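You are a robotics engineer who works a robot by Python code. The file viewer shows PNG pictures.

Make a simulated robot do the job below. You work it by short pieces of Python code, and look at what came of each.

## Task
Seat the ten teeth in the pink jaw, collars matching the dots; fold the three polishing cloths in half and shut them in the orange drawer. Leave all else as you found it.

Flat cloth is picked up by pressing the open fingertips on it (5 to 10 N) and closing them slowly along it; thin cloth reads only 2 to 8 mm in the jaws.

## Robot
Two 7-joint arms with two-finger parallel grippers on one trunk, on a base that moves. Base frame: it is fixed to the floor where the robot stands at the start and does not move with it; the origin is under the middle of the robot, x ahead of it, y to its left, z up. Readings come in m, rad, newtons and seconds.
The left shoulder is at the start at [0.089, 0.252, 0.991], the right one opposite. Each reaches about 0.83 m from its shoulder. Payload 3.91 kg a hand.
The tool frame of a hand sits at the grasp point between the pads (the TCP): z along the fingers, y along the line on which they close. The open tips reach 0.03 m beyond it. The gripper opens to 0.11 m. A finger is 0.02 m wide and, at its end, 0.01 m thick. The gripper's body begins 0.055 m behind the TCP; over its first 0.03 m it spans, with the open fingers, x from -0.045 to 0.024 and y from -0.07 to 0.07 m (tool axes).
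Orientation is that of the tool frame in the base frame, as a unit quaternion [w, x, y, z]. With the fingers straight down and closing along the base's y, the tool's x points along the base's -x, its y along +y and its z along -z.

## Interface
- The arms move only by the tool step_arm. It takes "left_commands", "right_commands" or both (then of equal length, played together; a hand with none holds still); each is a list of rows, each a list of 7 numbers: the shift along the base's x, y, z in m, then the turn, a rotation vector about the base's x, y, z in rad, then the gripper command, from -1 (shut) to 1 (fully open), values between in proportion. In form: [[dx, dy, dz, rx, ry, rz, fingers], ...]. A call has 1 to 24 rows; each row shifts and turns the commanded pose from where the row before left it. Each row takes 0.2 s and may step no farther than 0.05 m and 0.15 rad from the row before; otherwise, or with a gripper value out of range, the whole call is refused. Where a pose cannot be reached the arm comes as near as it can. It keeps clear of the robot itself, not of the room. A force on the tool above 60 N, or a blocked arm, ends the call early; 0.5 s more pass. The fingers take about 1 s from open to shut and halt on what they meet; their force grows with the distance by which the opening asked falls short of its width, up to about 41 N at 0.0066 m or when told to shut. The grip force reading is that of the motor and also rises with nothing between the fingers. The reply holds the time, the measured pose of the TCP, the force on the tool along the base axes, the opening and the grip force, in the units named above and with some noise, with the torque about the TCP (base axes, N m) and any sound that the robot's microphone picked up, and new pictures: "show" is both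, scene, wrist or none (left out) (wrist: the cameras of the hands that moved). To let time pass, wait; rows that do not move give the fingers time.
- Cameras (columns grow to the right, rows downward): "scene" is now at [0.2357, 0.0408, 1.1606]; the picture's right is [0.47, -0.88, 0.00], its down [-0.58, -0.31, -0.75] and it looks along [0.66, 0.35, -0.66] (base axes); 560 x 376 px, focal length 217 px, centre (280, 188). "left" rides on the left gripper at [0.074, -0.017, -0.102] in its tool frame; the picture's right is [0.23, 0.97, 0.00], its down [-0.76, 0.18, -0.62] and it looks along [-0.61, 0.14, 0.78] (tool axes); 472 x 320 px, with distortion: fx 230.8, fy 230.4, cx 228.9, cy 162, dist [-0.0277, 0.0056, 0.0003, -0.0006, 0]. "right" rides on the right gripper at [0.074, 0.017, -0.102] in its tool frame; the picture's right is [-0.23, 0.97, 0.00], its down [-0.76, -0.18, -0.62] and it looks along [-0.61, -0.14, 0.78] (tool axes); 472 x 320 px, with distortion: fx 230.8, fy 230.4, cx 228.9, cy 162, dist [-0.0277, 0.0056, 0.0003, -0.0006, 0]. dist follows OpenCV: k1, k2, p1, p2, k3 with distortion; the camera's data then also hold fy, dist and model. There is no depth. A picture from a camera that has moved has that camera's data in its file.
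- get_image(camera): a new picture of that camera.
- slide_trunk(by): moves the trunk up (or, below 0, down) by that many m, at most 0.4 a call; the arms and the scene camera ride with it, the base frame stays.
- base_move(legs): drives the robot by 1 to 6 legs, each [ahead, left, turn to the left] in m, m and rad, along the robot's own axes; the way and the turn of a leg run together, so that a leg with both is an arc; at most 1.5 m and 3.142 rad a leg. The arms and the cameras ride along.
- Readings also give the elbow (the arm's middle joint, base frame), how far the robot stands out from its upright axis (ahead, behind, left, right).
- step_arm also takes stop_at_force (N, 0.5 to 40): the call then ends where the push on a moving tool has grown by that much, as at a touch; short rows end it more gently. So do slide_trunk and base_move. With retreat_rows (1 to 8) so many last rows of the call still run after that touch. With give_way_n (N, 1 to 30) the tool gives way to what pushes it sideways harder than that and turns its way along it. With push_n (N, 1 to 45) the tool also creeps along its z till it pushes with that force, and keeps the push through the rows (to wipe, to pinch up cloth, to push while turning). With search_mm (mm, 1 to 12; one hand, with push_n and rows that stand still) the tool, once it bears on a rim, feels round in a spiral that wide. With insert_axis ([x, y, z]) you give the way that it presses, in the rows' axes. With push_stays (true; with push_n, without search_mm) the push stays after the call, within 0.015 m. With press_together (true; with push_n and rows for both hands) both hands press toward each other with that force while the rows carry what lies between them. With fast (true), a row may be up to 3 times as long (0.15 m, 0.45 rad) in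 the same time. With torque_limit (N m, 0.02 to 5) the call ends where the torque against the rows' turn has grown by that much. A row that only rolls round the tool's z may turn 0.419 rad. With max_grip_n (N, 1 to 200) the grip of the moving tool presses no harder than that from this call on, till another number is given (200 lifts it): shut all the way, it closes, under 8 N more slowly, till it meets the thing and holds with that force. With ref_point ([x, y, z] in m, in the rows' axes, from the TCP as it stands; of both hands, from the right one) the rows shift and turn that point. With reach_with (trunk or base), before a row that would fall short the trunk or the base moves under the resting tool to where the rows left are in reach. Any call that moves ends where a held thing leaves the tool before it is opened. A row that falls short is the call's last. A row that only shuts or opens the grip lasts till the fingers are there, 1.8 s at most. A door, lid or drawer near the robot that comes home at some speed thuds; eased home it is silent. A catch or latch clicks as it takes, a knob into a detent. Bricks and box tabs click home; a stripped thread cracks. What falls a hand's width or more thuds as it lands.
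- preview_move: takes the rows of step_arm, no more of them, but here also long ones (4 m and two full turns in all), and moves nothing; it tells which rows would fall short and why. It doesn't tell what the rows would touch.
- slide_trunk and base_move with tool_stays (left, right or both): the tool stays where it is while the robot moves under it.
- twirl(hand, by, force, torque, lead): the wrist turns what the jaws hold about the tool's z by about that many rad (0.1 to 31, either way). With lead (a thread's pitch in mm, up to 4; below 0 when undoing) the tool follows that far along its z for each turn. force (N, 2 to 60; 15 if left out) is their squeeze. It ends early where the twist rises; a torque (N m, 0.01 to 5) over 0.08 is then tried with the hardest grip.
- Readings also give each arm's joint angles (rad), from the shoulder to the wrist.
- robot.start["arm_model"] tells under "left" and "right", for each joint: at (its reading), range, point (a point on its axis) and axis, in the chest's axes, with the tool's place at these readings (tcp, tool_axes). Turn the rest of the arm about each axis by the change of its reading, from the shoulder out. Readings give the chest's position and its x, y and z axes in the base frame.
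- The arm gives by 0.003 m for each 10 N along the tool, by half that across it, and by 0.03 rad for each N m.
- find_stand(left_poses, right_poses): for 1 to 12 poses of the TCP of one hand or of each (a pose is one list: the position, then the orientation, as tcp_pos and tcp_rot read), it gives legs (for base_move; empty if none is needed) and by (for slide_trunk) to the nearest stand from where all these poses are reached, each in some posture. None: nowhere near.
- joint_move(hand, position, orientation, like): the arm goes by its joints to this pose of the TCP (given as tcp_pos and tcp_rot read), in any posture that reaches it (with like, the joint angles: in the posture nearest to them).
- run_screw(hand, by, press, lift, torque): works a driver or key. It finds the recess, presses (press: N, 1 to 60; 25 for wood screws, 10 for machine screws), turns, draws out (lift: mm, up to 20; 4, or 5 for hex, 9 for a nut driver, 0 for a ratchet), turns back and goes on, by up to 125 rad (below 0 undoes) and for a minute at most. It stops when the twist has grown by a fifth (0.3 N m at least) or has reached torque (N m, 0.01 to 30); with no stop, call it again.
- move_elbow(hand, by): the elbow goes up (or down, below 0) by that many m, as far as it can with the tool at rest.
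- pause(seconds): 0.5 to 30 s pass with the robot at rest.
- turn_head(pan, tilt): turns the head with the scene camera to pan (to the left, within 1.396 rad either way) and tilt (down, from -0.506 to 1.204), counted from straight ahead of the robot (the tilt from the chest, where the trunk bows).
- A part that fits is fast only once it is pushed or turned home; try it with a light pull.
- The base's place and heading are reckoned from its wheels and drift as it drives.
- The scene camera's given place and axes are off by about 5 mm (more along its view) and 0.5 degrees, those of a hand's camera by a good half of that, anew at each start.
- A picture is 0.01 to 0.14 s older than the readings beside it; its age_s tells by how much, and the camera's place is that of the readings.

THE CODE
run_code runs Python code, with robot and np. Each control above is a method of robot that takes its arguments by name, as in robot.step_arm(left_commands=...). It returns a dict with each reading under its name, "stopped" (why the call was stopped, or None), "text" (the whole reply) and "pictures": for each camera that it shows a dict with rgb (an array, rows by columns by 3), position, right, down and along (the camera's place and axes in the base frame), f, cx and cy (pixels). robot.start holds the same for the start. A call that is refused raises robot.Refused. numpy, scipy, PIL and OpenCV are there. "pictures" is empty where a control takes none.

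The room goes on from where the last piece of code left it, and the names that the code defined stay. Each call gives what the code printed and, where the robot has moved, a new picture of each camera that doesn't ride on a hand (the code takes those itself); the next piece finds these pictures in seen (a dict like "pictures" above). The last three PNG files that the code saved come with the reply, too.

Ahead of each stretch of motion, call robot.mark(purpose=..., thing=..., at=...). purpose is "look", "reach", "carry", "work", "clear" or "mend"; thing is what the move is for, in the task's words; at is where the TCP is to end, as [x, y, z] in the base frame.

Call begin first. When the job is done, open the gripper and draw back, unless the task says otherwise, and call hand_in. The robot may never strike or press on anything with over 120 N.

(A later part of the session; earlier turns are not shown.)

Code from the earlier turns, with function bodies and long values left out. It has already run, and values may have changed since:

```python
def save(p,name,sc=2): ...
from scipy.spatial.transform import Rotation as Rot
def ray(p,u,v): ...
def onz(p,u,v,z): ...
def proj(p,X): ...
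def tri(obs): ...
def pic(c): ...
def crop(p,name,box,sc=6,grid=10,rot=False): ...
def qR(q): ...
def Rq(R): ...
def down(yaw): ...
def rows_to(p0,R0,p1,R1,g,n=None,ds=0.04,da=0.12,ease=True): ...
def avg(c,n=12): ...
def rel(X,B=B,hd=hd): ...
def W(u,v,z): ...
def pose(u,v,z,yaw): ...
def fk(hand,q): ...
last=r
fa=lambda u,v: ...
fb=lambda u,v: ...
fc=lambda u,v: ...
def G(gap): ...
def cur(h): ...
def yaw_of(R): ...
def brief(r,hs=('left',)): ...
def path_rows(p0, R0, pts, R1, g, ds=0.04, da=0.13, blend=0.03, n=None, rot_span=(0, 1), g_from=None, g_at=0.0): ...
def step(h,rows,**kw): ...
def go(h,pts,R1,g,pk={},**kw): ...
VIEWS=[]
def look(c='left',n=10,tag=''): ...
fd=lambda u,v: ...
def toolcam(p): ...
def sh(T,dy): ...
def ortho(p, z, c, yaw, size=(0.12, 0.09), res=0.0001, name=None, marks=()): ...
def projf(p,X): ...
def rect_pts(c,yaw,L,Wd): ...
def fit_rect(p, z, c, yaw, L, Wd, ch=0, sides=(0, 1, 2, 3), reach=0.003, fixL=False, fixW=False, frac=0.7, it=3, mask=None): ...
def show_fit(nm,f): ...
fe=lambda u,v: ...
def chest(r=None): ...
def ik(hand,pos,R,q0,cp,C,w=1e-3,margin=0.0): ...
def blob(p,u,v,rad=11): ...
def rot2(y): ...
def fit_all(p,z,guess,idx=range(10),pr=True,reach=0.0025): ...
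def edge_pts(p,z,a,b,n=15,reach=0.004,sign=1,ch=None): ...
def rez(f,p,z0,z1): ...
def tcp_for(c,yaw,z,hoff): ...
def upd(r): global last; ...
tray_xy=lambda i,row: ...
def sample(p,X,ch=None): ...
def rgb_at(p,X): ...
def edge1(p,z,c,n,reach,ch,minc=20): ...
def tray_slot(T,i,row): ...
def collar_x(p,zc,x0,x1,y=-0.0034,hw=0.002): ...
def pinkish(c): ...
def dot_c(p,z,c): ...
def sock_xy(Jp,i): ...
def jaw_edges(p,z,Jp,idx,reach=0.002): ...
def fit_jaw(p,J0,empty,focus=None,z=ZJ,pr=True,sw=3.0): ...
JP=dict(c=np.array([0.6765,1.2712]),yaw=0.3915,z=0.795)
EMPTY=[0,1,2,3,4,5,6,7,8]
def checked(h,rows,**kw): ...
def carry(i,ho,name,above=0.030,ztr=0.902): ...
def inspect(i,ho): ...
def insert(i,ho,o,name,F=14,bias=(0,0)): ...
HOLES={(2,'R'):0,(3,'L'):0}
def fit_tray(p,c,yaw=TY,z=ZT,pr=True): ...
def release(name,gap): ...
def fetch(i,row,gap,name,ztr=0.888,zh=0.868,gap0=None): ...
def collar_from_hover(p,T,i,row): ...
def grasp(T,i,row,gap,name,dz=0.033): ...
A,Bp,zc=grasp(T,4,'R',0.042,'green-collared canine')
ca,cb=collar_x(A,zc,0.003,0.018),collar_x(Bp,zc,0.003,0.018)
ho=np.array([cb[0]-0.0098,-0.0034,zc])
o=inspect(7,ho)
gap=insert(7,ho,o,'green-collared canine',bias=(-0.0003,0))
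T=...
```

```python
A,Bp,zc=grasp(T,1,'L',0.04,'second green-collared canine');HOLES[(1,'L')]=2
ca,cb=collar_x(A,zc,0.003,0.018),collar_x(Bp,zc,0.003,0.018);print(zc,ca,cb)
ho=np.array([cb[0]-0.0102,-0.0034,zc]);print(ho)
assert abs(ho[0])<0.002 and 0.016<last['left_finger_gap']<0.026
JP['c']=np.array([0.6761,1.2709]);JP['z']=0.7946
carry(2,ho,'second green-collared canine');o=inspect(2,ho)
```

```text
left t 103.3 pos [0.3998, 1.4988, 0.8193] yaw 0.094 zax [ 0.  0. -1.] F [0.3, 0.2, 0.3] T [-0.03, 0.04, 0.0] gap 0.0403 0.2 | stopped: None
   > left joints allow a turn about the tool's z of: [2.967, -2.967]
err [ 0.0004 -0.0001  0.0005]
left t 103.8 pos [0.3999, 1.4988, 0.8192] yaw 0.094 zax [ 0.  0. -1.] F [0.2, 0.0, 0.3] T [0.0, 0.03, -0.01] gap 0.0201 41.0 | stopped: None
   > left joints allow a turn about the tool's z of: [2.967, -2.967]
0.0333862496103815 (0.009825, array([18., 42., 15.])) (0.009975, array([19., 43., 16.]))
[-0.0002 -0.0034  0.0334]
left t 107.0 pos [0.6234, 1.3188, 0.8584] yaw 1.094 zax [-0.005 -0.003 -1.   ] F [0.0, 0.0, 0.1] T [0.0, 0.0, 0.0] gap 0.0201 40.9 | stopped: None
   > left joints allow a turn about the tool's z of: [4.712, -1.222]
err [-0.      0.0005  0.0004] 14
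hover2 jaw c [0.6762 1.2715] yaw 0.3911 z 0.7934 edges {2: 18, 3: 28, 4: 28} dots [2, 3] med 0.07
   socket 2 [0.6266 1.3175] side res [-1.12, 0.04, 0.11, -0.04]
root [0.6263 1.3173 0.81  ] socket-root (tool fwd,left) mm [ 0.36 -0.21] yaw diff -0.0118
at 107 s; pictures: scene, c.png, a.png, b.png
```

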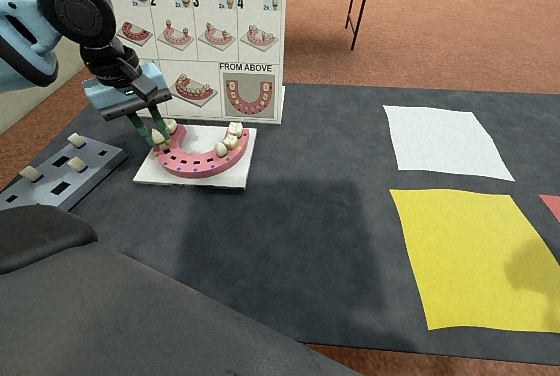

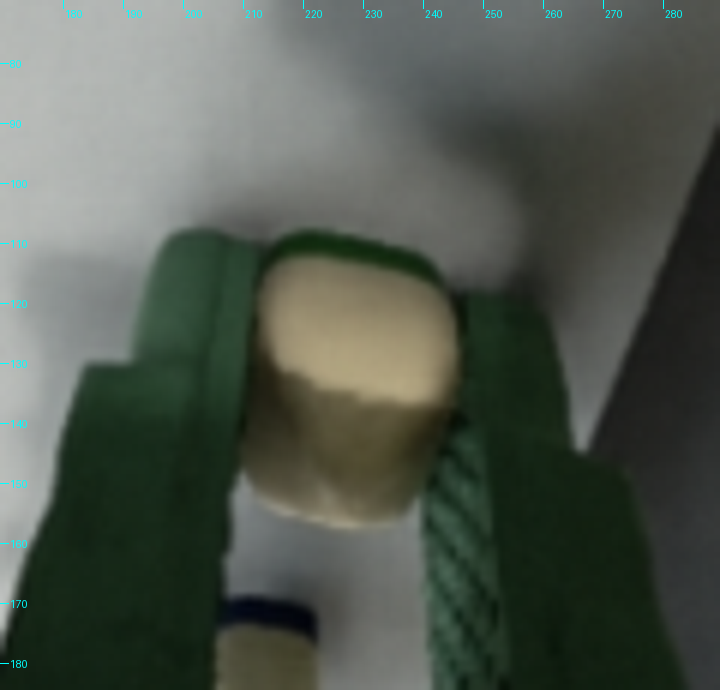

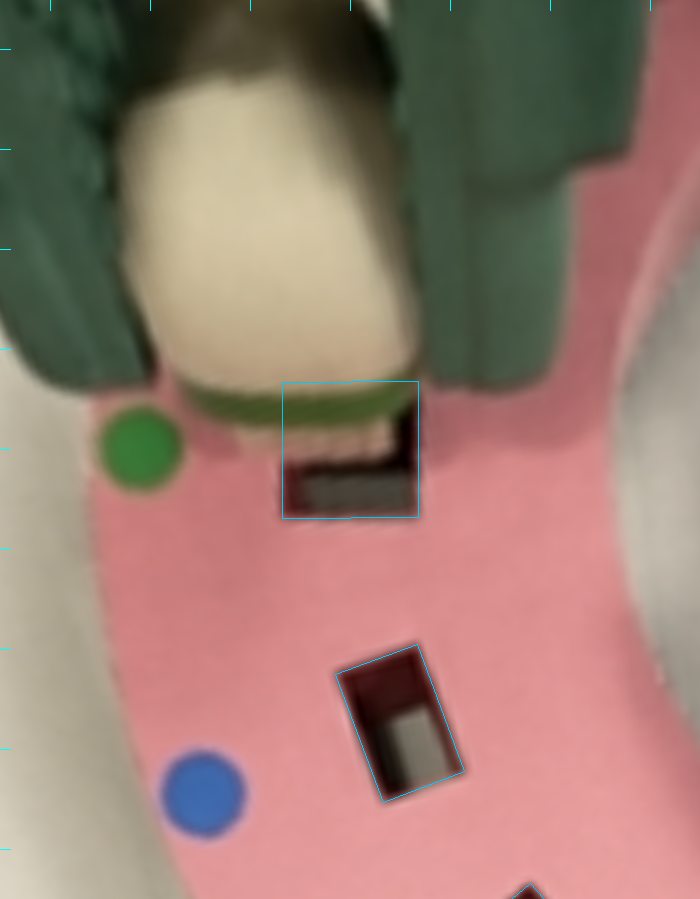

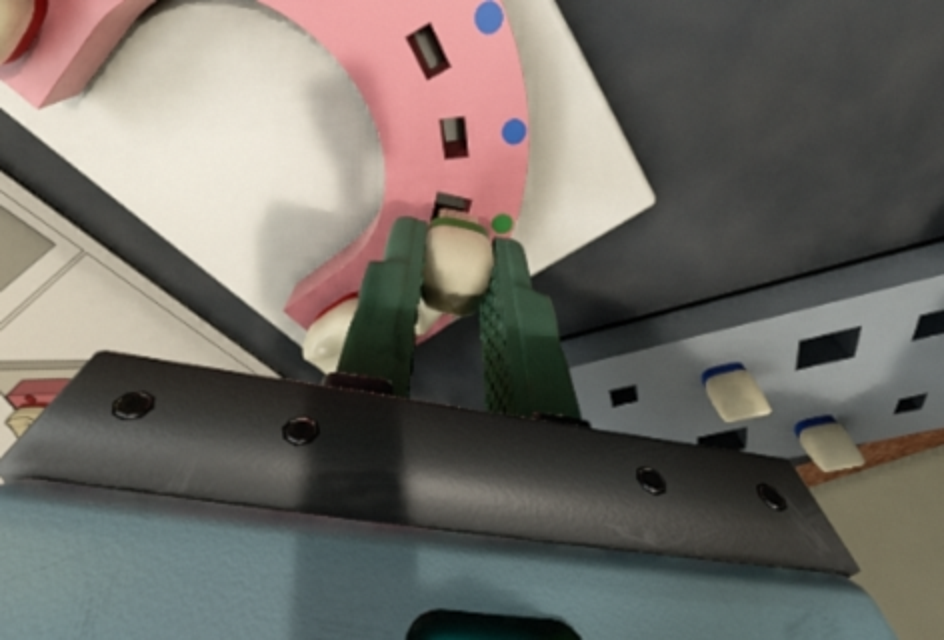

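```python
for p in VIEWS:
    if p['tcp'] is not None:
        T_=toolcam(p);print(p['tag'],(T_['position']*1000).round(1),T_['along'].round(4))
print(robot.get_image(camera='left')['text'])
```

```text
L5 [  74.   -19.  -102.2] [-0.6074  0.1427  0.7815]
L6 [  73.6  -19.  -102.4] [-0.6074  0.1419  0.7816]
L7 [  73.7  -18.8 -102.4] [-0.6073  0.141   0.7819]
L8 [  73.5  -19.1 -102.3] [-0.6074  0.1422  0.7815]
L9 [  73.5  -19.1 -102.3] [-0.6076  0.1422  0.7813]
L10 [  73.2  -19.  -102.5] [-0.6063  0.1415  0.7825]
L11 [  73.9  -18.8 -102.2] [-0.6078  0.1411  0.7815]
L12 [  74.   -18.9 -102.2] [-0.6066  0.1417  0.7823]
L13 [  73.9  -19.  -102.2] [-0.6077  0.142   0.7814]
L14 [  73.9  -18.7 -102.2] [-0.6078  0.1421  0.7814]
L15 [  74.   -19.  -102.1] [-0.6078  0.143   0.7811]
L16 [  74.1  -18.9 -102.1] [-0.6085  0.1415  0.7808]
L17 [  74.   -18.7 -102.3] [-0.6073  0.142   0.7818]
L18 [  74.   -18.8 -102.1] [-0.6083  0.1413  0.7809]
L19 [  73.9  -18.7 -102.1] [-0.6074  0.1418  0.7816]
L19 [  74.2  -18.8 -102.4] [-0.6073  0.1417  0.7817]
L20 [  73.8  -18.8 -102.4] [-0.6073  0.1419  0.7817]
L21 [  74.2  -18.7 -102.1] [-0.6083  0.1413  0.781 ]
L22 [  73.9  -18.8 -102.2] [-0.6075  0.1422  0.7815]
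L23 [  73.7  -18.9 -102.4] [-0.6072  0.1412  0.7819]
pre [  73.6  -18.8 -102.3] [-0.6074  0.1419  0.7816]
grip [  73.5  -18.8 -102.3] [-0.6074  0.1421  0.7816]
hover0 [  74.2  -18.6 -102.2] [-0.6083  0.1409  0.7811]
seat0 [  74.1  -18.7 -102. ] [-0.6089  0.1407  0.7807]
released [  73.9  -18.8 -102.1] [-0.608   0.1408  0.7814]
tray1R [  73.5  -18.9 -102.4] [-0.6082  0.1419  0.7809]
pre [  73.5  -18.9 -102.1] [-0.608   0.1419  0.7811]
grip [  73.4  -18.9 -102.2] [-0.607   0.1421  0.7818]
hover8 [  73.5  -19.2 -102.3] [-0.608   0.1426  0.7811]
seat8 [  73.6  -19.1 -102.2] [-0.6075  0.1433  0.7813]
released [  73.3  -19.1 -102.6] [-0.6065  0.1426  0.7821]
tray0L [  73.3  -18.9 -102.1] [-0.6071  0.142   0.7818]
pre [  73.4  -19.  -102.2] [-0.6073  0.1423  0.7817]
grip [  73.5  -19.1 -102.2] [-0.6077  0.1426  0.7814]
hover1 [  74.5  -18.5 -102.3] [-0.607   0.1411  0.782 ]
seat1 [  74.3  -18.7 -102.3] [-0.6069  0.1417  0.7822]
released [  74.7  -18.6 -102.2] [-0.608   0.141   0.7814]
tray4R [  73.7  -18.9 -102.2] [-0.6074  0.1421  0.7816]
pre [  73.2  -18.8 -102.2] [-0.6068  0.1418  0.782 ]
grip [  73.3  -18.9 -102.2] [-0.6071  0.1419  0.7818]
hover7 [  72.9  -18.9 -102.3] [-0.6076  0.1427  0.7813]
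seat7 [  72.7  -18.9 -102.4] [-0.6075  0.1424  0.7815]
released [  72.9  -19.  -102.3] [-0.6071  0.1421  0.7818]
tray1L [  73.6  -18.7 -102.6] [-0.6077  0.1416  0.7814]
pre [  73.6  -18.9 -102.4] [-0.6074  0.1418  0.7817]
grip [  73.7  -18.9 -102.3] [-0.6075  0.1417  0.7816]
hover2 [  75.   -18.  -102.1] [-0.6068  0.1408  0.7822]
taken
at 107 s; pictures: none, as the robot has not moved
```

```python
VV=[p for p in VIEWS if p['tcp'] is not None]
Cm=lambda p:np.stack([p['right'],p['down'],p['along']],1)
CT=Rot.from_matrix([p['tcp'][1].inv().as_matrix()@Cm(p) for p in VV]).mean()
Rtool=lambda p:Rot.from_matrix(Cm(p))*CT.inv()
A_=np.concatenate([np.c_[Rtool(p).as_matrix()[:2,:2],np.eye(2)] for p in VV]);b_=np.concatenate([(p['position']-p['tcp'][0]-Rtool(p).apply([0,0,-0.10225]))[:2] for p in VV])
sol=np.linalg.lstsq(A_,b_,rcond=None)[0];print(sol*1000,np.std(A_@sol-b_)*1000)
DW=np.r_[sol[2:],0];CAMT=np.r_[sol[:2],-0.10225]+down(0.1).inv().apply(DW);print(CAMT)
def fixcam(p):
    if p.get('fixed'): return p
    R=Rtool(p);t=p['position']-DW-R.apply(np.r_[sol[:2],-0.10225])
    p['position']=t+R.apply(CAMT);p['tcp']=(t,R);p['fixed']=True;return p
def look(c='left',n=10,tag=''):
    p=avg(c,n);p['tag']=tag;p['tcp']=cur(c) if c!='scene' else None
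    if c=='left': fixcam(p)
    VIEWS.append(p);return p
for p in VV:
    if p['tag'].startswith('hover') or p['tag'] in('L13','L14','L15'):
        k=int(p['tag'][5:]) if p['tag'][0]=='h' else None
        em={0:range(0,9),8:range(1,9),1:range(1,8),7:range(2,8),2:range(2,7),None:range(10)}[k]
        fit_jaw(fixcam(p),JP,em,k)
o=inspect(2,ho)
```

```text
[ 73.5013 -17.1707   0.1677  -1.7436] 0.10961089642450661
[ 0.0735 -0.0189 -0.1022]
L13 jaw c [0.6763 1.271 ] yaw 0.3915 z 0.7938 edges {0: 24, 1: 28, 2: 28, 3: 28, 4: 28, 5: 28, 6: 28, 7: 28, 8: 28, 9: 28} dots [0, 1, 2, 3, 7, 8, 9] med 0.07
L14 jaw c [0.6769 1.2714] yaw 0.3916 z 0.7951 edges {0: 28, 1: 28, 2: 28, 3: 27, 7: 13, 8: 28, 9: 25} dots [0, 1, 2, 8, 9] med 0.11
L15 jaw c [0.6772 1.2715] yaw 0.3914 z 0.7947 edges {0: 28, 1: 28, 2: 22, 3: 28, 4: 8, 7: 20, 8: 28, 9: 9} dots [0, 8] med 0.12
hover0 jaw c [0.6765 1.2705] yaw 0.3888 z 0.7946 edges {0: 10, 1: 28, 2: 4} dots [1] med 0.10
   socket 0 [0.6831 1.3595] side res [None, 0.11, None, 0.02]
hover8 jaw c [0.6764 1.2712] yaw 0.3907 z 0.7949 edges {1: 28, 2: 28, 3: 28, 4: 21, 5: 21, 6: 28, 7: 28, 8: 13} dots [7, 8] med 0.07
   socket 8 [0.7056 1.2003] side res [None, 0.21, 0.12, 0.02]
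hover1 jaw c [0.6772 1.2711] yaw 0.3911 z 0.7942 edges {1: 14, 2: 28, 3: 19} dots [1, 2] med 0.07
   socket 1 [0.648 1.342] side res [None, 0.13, 0.1, 0.06]
hover7 jaw c [0.6751 1.2709] yaw 0.3908 z 0.7942 edges {2: 28, 3: 21, 4: 25, 5: 28, 6: 28, 7: 19} dots [6, 7] med 0.07
   socket 7 [0.6723 1.2033] side res [None, 0.08, 0.02, -0.03]
hover2 jaw c [0.6776 1.2724] yaw 0.3910 z 0.7934 edges {2: 18, 3: 28, 4: 28} dots [2, 3] med 0.07
   socket 2 [0.628  1.3184] side res [-1.12, 0.04, 0.11, -0.05]
hover2 jaw c [0.6776 1.2724] yaw 0.3909 z 0.7935 edges {2: 17, 3: 28, 4: 28} dots [2, 3] med 0.06
   socket 2 [0.628  1.3184] side res [None, 0.08, 0.12, -0.05]
root [0.6263 1.3173 0.81  ] socket-root (tool fwd,left) mm [ 1.81 -1.01] yaw diff -0.0120
at 107 s; pictures: a.png, b.png
```

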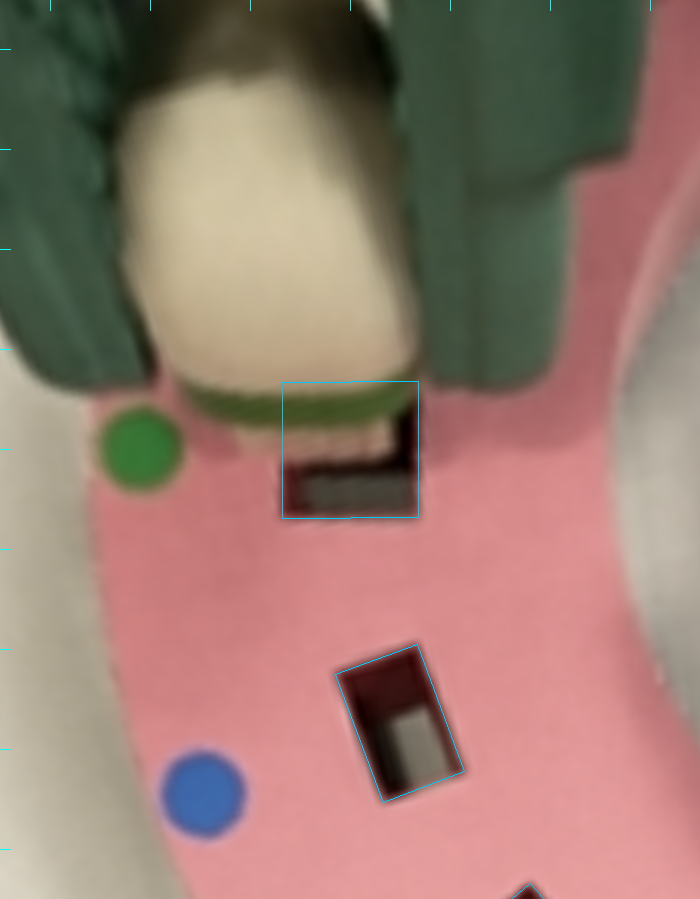

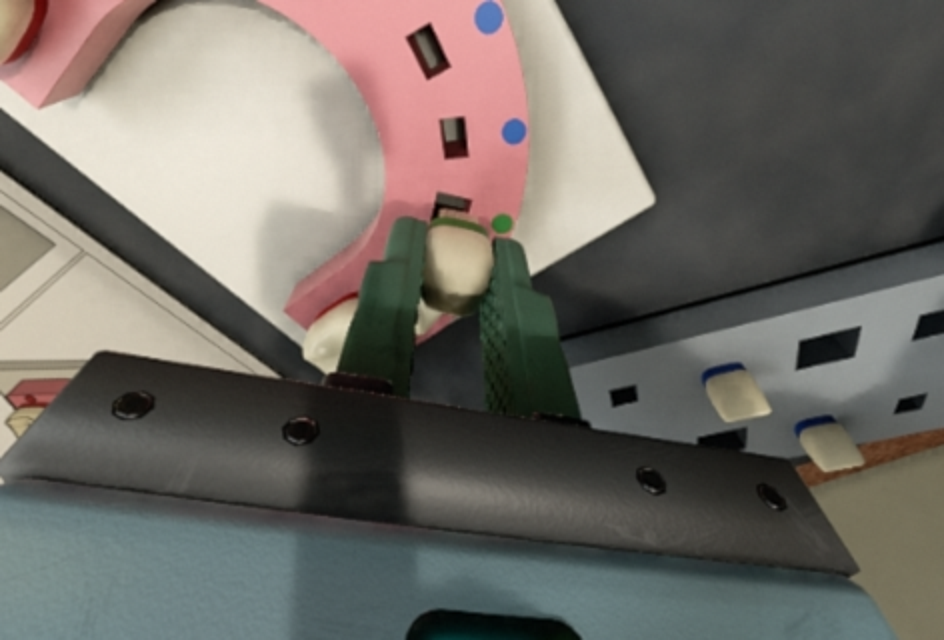

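```python
gap=insert(2,ho,o,'second green-collared canine',bias=(-0.0002,0))
if -0.0012<gap<0.0016:
    release('second green-collared canine',0.036);EMPTY.remove(2)
    T=fetch(3,'R',0.036,'blue-collared incisor',zh=0.866)
    print('collar half',collar_from_hover(VIEWS[-1],T,3,'R'))
```

```text
left t 109.4 pos [0.6252, 1.3189, 0.8279] yaw 1.079 zax [-0.001  0.002 -1.   ] F [0.7, 0.1, 4.2] T [0.05, 0.02, 0.0] gap 0.0201 41.3 | stopped: stopped in row 9 (left hand): the force on the tool changed by as much as was asked; the commanded pose now lies on the row's line, as far along as the tool got
   > left joints allow a turn about the tool's z of: [4.712, -1.222]
   > stopped in row 9 (left hand): the force on the tool changed by as much as was asked; the commanded pose now lies on the row's line, as far along as the tool got
above seat mm 1.0
left t 110.7 pos [0.625, 1.3189, 0.8286] yaw 1.079 zax [-0.001  0.002 -1.   ] F [0.3, -0.4, 0.3] T [0.06, 0.04, 0.0] gap 0.0361 0.0 | stopped: None
   > left joints allow a turn about the tool's z of: [4.712, -1.222]
left t 113.5 pos [0.5076, 1.4456, 0.8664] yaw 0.096 zax [-0.006 -0.002 -1.   ] F [0.1, 0.2, 0.1] T [-0.02, 0.02, -0.01] gap 0.0361 0.0 | stopped: None
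   > left joints allow a turn about the tool's z of: [3.316, -2.618]
err [-0.0004 -0.0001  0.0004] 13
tray3R tray c [0.4546 1.4699] yaw 0.0951 z 0.7855 n [17, 0, 41, 18, 33, 36] med res 0.19
slot-hand mm [1.19 0.79]
collar half 0.0102
at 114 s; pictures: scene, c.png, a.png, b.png
```

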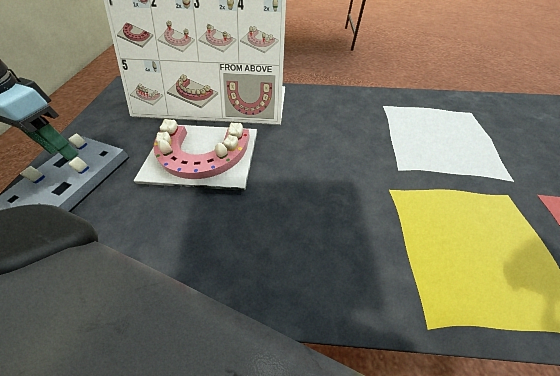

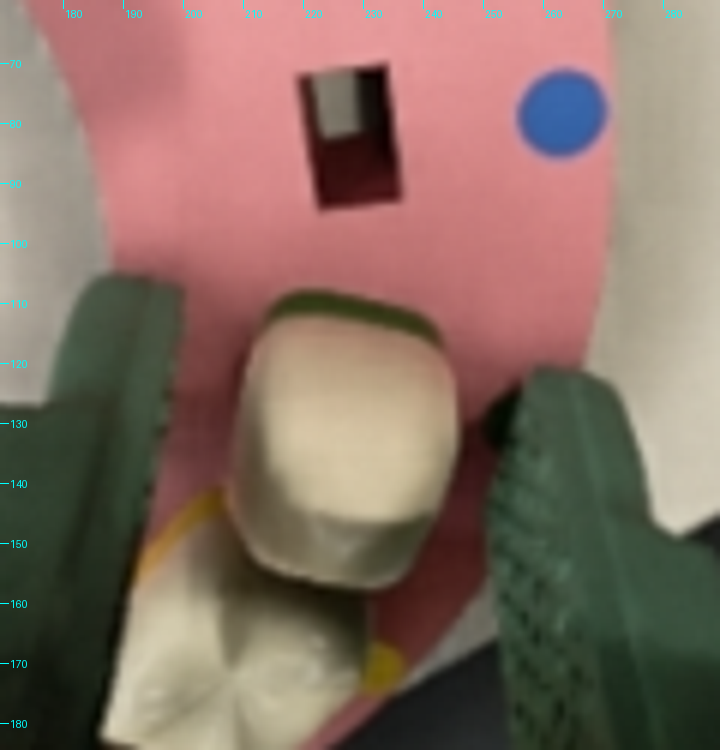

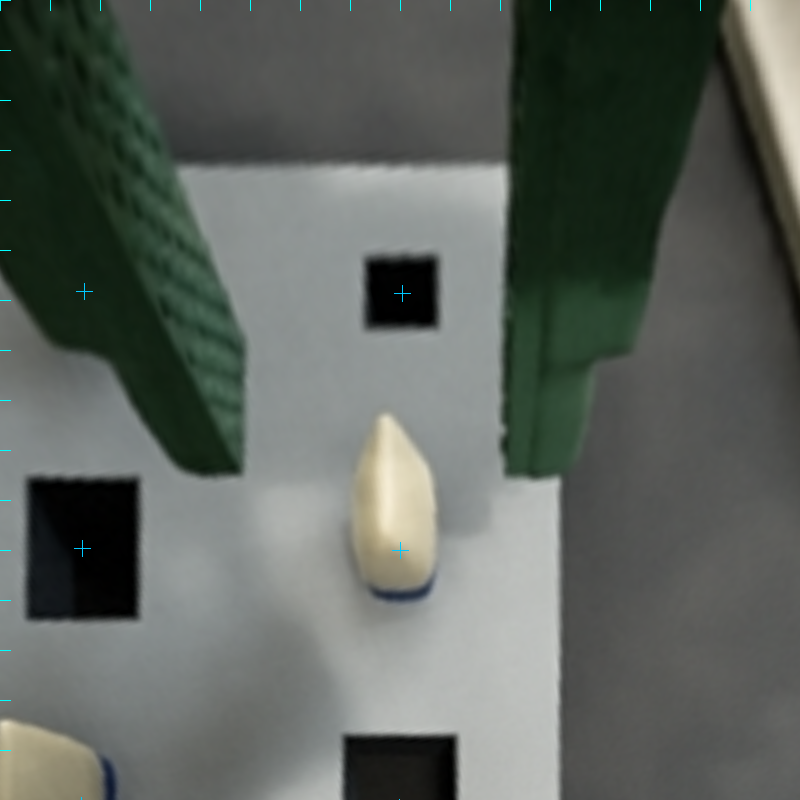

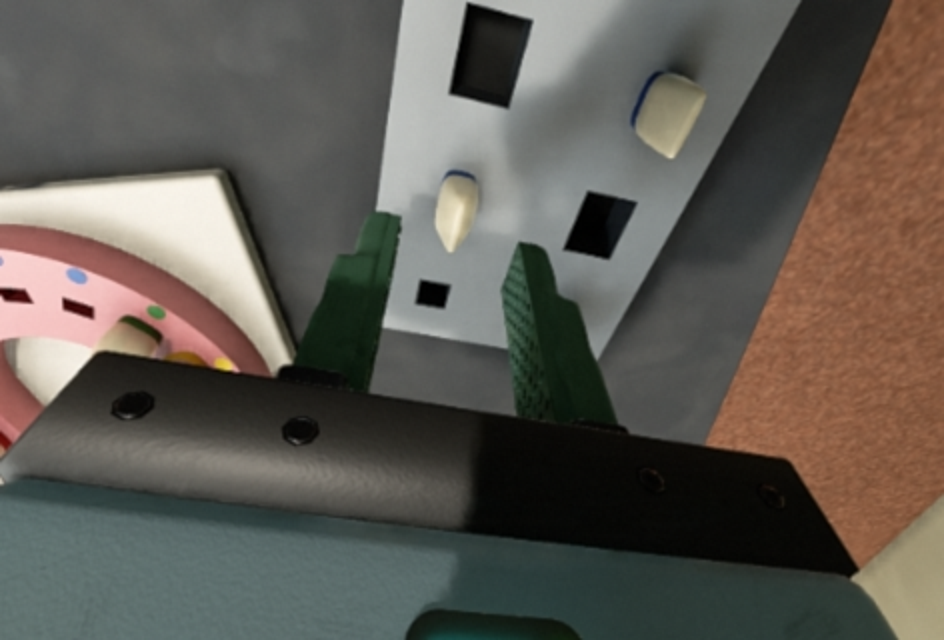

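```python
A,Bp,zc=grasp(T,3,'R',0.036,'blue-collared incisor');HOLES[(3,'R')]=3
ca,cb=collar_x(A,zc,0.003,0.018,hw=0.0015),collar_x(Bp,zc,0.003,0.018,hw=0.0015);print(zc,ca,cb)
ho=np.array([cb[0]-0.0101,-0.0034,zc]);print(ho)
assert abs(ho[0])<0.002 and 0.010<last['left_finger_gap']<0.018
JP['c']=np.array([0.6742,1.2712]);JP['z']=0.7945
carry(6,ho,'blue-collared incisor',ztr=0.905);o=inspect(6,ho)
```

```text
left t 114.7 pos [0.5087, 1.447, 0.8176] yaw 0.098 zax [-0.006 -0.002 -1.   ] F [-0.3, -0.6, 0.2] T [0.07, -0.04, 0.0] gap 0.0361 0.1 | stopped: None
   > left joints allow a turn about the tool's z of: [3.142, -2.618]
err [-0.      0.0005 -0.0009]
left t 115.5 pos [0.5088, 1.447, 0.8186] yaw 0.098 zax [-0.006 -0.002 -1.   ] F [-0.2, -0.3, 0.4] T [0.04, -0.03, 0.0] gap 0.0133 41.6 | stopped: None
   > left joints allow a turn about the tool's z of: [3.142, -2.618]
0.0330837508694648 (0.008549999999999999, array([16., 29., 56.])) (0.008775, array([15., 28., 57.]))
[-0.0013 -0.0034  0.0331]
left t 118.6 pos [0.6475, 1.2191, 0.8574] yaw -0.654 zax [ 0.003 -0.003 -1.   ] F [0.3, -0.3, 0.2] T [0.04, 0.03, -0.01] gap 0.0133 40.7 | stopped: None
   > left joints allow a turn about the tool's z of: [3.142, -2.618]
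err [-0.0004 -0.0008 -0.0002] 13
hover6 jaw c [0.6739 1.271 ] yaw 0.3902 z 0.7941 edges {3: 26, 4: 28, 5: 28, 6: 22} dots [5, 6] med 0.05
   socket 6 [0.6465 1.2163] side res [1.18, 0.14, -0.08, -0.04]
root [0.6466 1.2154 0.8093] socket-root (tool fwd,left) mm [-0.64  0.58] yaw diff -0.0032
at 119 s; pictures: scene, c.png, a.png, b.png
```

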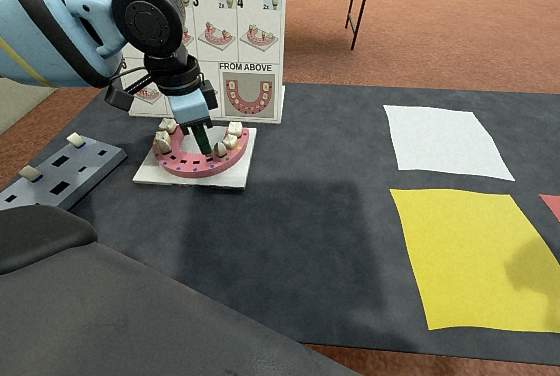

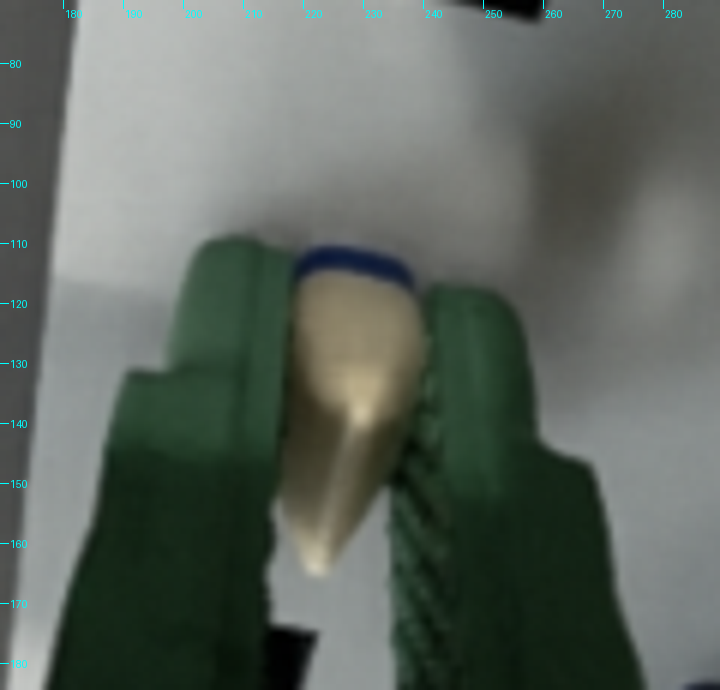

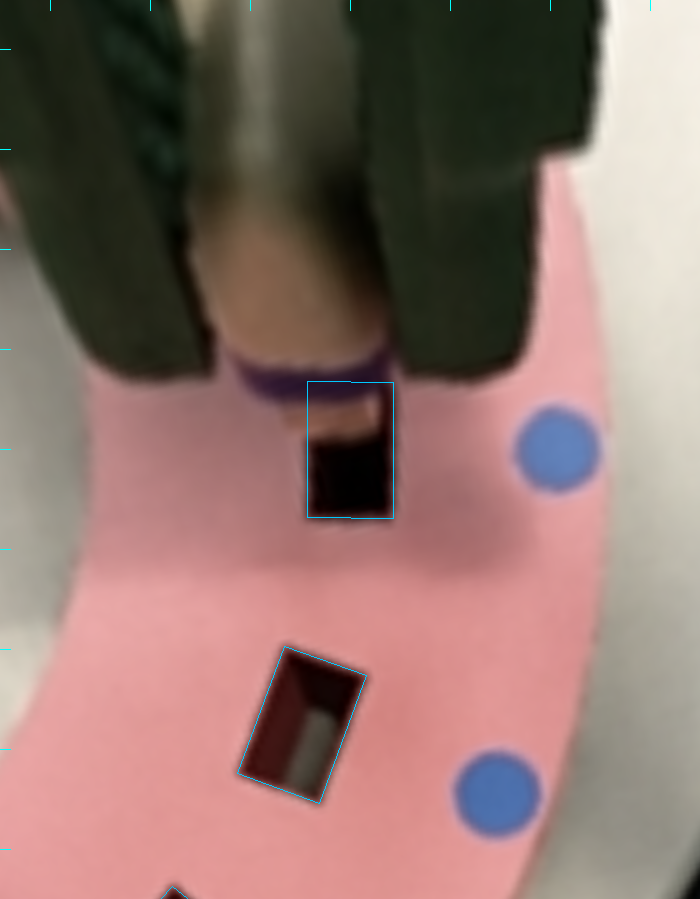

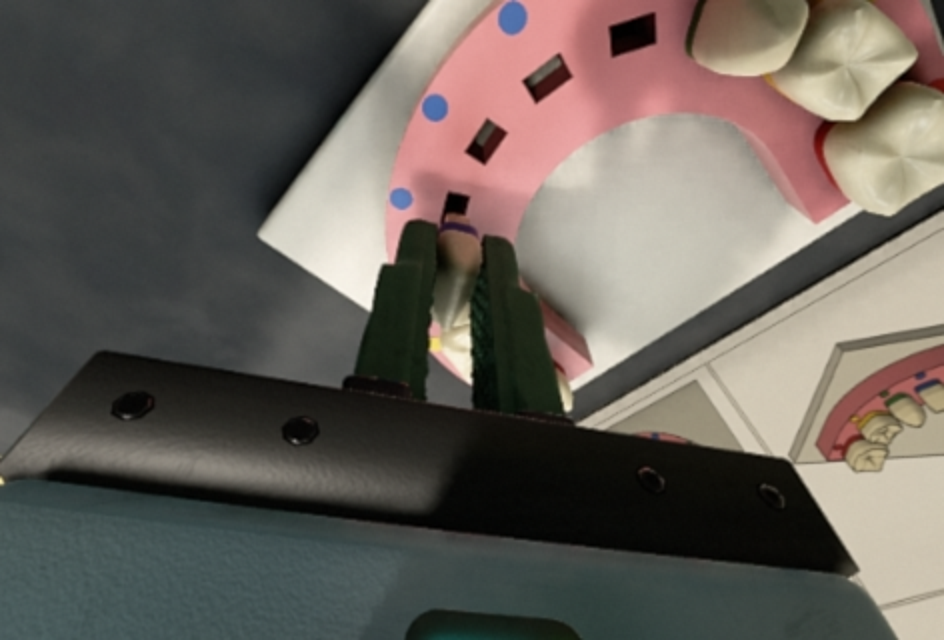

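```python
gap=insert(6,ho,o,'blue-collared incisor',bias=(0,-0.0002),F=12)
if -0.0012<gap<0.0014:
    release('blue-collared incisor',0.028);EMPTY.remove(6)
    T=fetch(4,'L',0.034,'second blue-collared incisor',zh=0.866,gap0=0.028)
    print('collar half',collar_from_hover(VIEWS[-1],T,4,'L'))
```

```text
left t 120.9 pos [0.6474, 1.2199, 0.827] yaw -0.654 zax [ 0.001 -0.004 -1.   ] F [-2.1, -1.4, 0.6] T [-0.06, 0.07, 0.01] gap 0.0133 40.9 | stopped: stopped in row 9 (left hand): the force on the tool changed by as much as was asked; the commanded pose now lies on the row's line, as far along as the tool got
   > left joints allow a turn about the tool's z of: [3.142, -2.618]
   > stopped in row 9 (left hand): the force on the tool changed by as much as was asked; the commanded pose now lies on the row's line, as far along as the tool got
above seat mm -0.2
left t 121.7 pos [0.6476, 1.2203, 0.8277] yaw -0.654 zax [-0.001 -0.002 -1.   ] F [0.1, -0.2, 0.1] T [0.03, 0.01, 0.0] gap 0.0281 0.0 | stopped: None
   > left joints allow a turn about the tool's z of: [3.142, -2.618]
left t 124.8 pos [0.5523, 1.5141, 0.8662] yaw 0.096 zax [-0.004  0.004 -1.   ] F [0.4, -0.3, 0.5] T [0.05, 0.05, 0.0] gap 0.0342 0.1 | stopped: None
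   > left joints allow a turn about the tool's z of: [2.967, -2.793]
err [-0.0005  0.      0.0002] 13
tray4L tray c [0.4553 1.4703] yaw 0.0996 z 0.7862 n [25, 0, 23, 17, 28, 32] med res 0.12
slot-hand mm [2.09 1.02]
collar half 0.0104
at 125 s; pictures: scene, c.png, a.png, b.png
```

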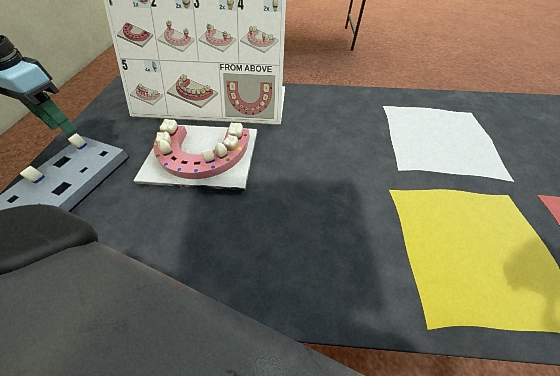

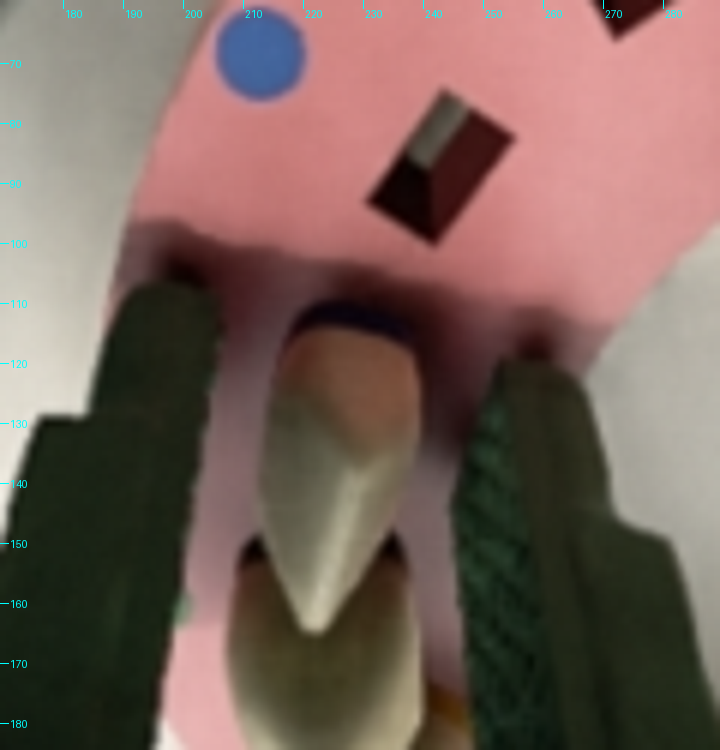

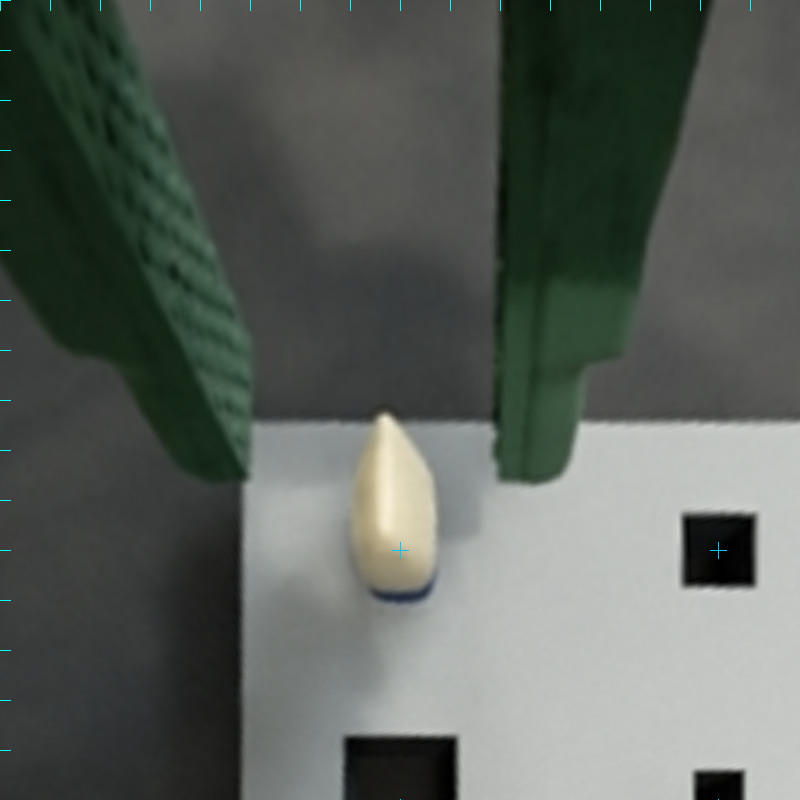

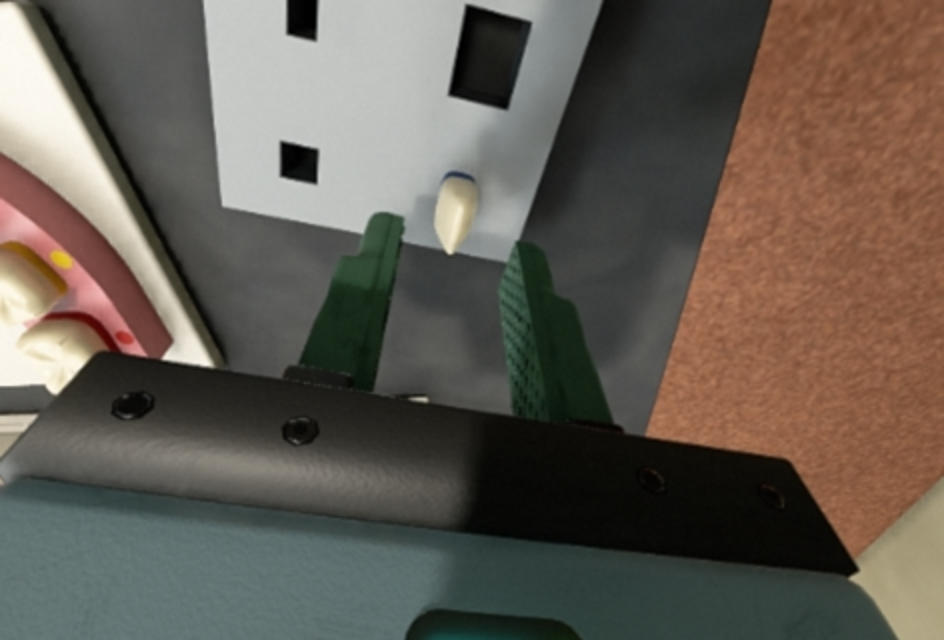

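```python
hoff0=np.array([0,-0.0031,0.033])
A,Bp,zc=grasp(T,4,'L',0.034,'second blue-collared incisor');HOLES[(4,'L')]=3
ca,cb=collar_x(A,zc,0.003,0.018,hw=0.0015),collar_x(Bp,zc,0.003,0.018,hw=0.0015);print(zc,ca,cb)
ho=np.array([cb[0]-0.0102,-0.0031,zc]);print(ho)
assert abs(ho[0])<0.002 and 0.010<last['left_finger_gap']<0.018
JP['c']=np.array([0.6775,1.2728]);JP['z']=0.7945
carry(3,ho,'second blue-collared incisor',ztr=0.905);o=inspect(3,ho)
```

```text
left t 125.9 pos [0.5544, 1.5152, 0.8193] yaw 0.096 zax [-0.004  0.004 -1.   ] F [0.2, -0.2, 0.5] T [0.02, 0.04, 0.0] gap 0.0342 0.0 | stopped: None
   > left joints allow a turn about the tool's z of: [2.967, -2.793]
err [0.0001 0.0001 0.0001]
left t 126.7 pos [0.5546, 1.5153, 0.8193] yaw 0.096 zax [-0.004  0.004 -1.   ] F [0.2, -0.3, 0.3] T [0.05, 0.02, 0.0] gap 0.0133 41.3 | stopped: None
   > left joints allow a turn about the tool's z of: [2.967, -2.793]
0.033140765854102416 (0.00945, array([15., 27., 55.])) (0.009899999999999999, array([14., 27., 54.]))
[-0.0003 -0.0031  0.0331]
left t 130.2 pos [0.6164, 1.292, 0.8576] yaw 1.439 zax [ 0.     0.003 -1.   ] F [-0.4, -0.2, 0.5] T [0.02, -0.06, 0.01] gap 0.0133 41.2 | stopped: None
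   > left joints allow a turn about the tool's z of: [5.061, -0.698]
err [ 0.     -0.0005 -0.    ] 16
hover3 jaw c [0.678  1.2736] yaw 0.3906 z 0.7929 edges {3: 18, 4: 28, 5: 28} dots [3, 4] med 0.08
   socket 3 [0.62   1.2932] side res [None, 0.1, 0.02, 0.03]
root [0.6195 1.292  0.8095] socket-root (tool fwd,left) mm [ 1.27 -0.36] yaw diff -0.0016
at 130 s; pictures: scene, c.png, a.png, b.png
```

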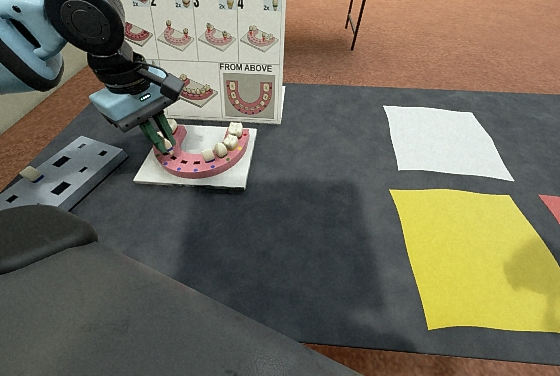

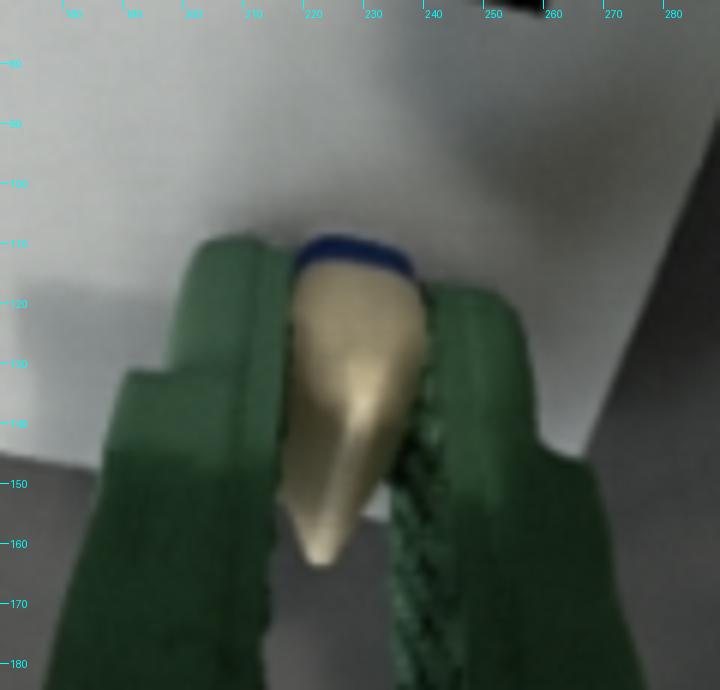

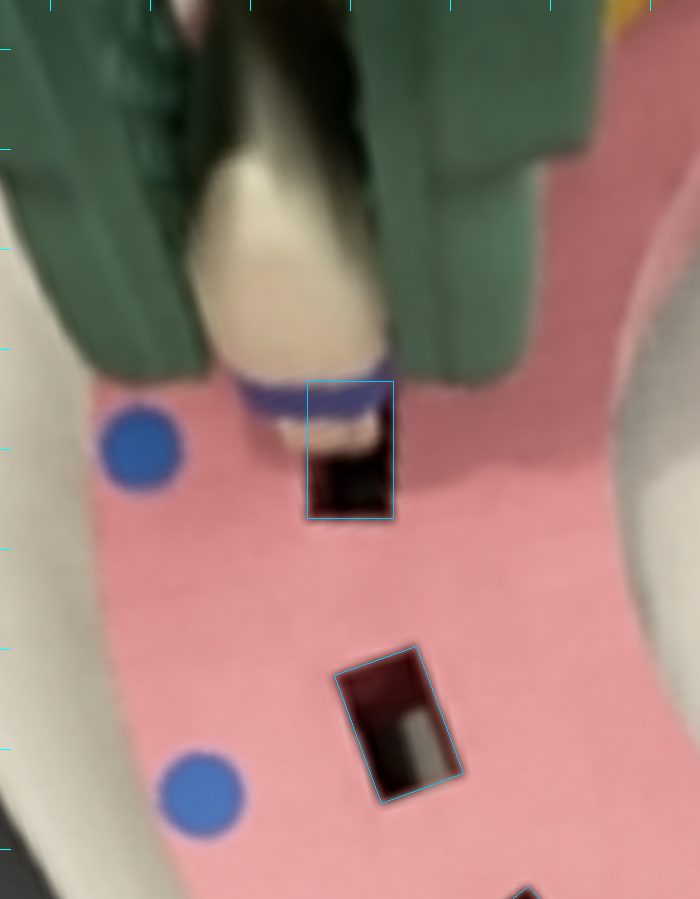

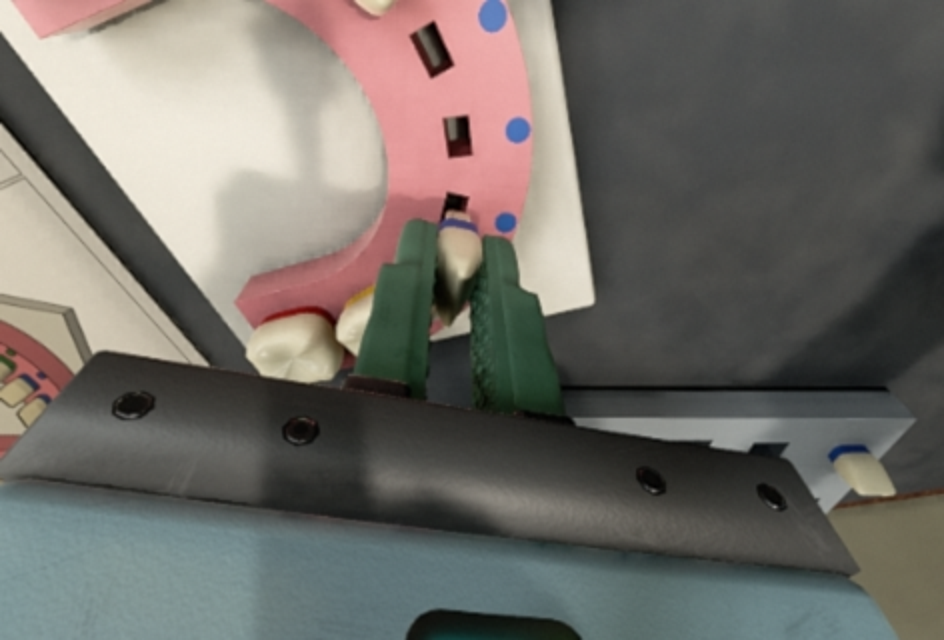

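```python
def at_z(o,i,z=0.7943):
    cam=VIEWS[-1]['position'];k=(cam[2]-z)/(cam[2]-o['z']);s=sock_xy(o,i);s2=cam[:2]+(s-cam[:2])*k
    return dict(o,c=o['c']+s2-s,z=z)
o=at_z(o,3)
gap=insert(3,ho,o,'second blue-collared incisor',F=12)
if -0.0012<gap<0.0012:
    release('second blue-collared incisor',0.028);EMPTY.remove(3)
    T=fetch(2,'L',0.034,'third blue-collared incisor',zh=0.866,gap0=0.028)
    print('collar half',collar_from_hover(VIEWS[-1],T,2,'L'))
```

```text
left t 132.5 pos [0.617, 1.2927, 0.8283] yaw 1.439 zax [ 0.     0.003 -1.   ] F [0.0, 0.3, 1.0] T [0.02, 0.0, 0.0] gap 0.0133 41.0 | stopped: stopped in row 9 (left hand): the force on the tool changed by as much as was asked; the commanded pose now lies on the row's line, as far along as the tool got
   > left joints allow a turn about the tool's z of: [5.061, -0.698]
   > stopped in row 9 (left hand): the force on the tool changed by as much as was asked; the commanded pose now lies on the row's line, as far along as the tool got
above seat mm 0.9
left t 133.4 pos [0.617, 1.2928, 0.8292] yaw 1.439 zax [ 0.     0.003 -1.   ] F [-0.2, 0.1, 0.3] T [-0.01, -0.02, 0.0] gap 0.0281 0.0 | stopped: None
   > left joints allow a turn about the tool's z of: [5.061, -0.698]
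left t 137.0 pos [0.4498, 1.5039, 0.8661] yaw 0.106 zax [ 0.004  0.    -1.   ] F [-0.2, -0.1, 0.3] T [0.01, -0.02, 0.0] gap 0.0342 0.0 | stopped: None
   > left joints allow a turn about the tool's z of: [2.967, -2.793]
err [-0.0007  0.0002  0.0001] 16
tray2L tray c [0.4546 1.4697] yaw 0.0997 z 0.7858 n [0, 0, 41, 42, 77, 73] med res 0.21
slot-hand mm [1.24 0.42]
collar half 0.0103
at 137 s; pictures: scene, c.png, a.png, b.png
```

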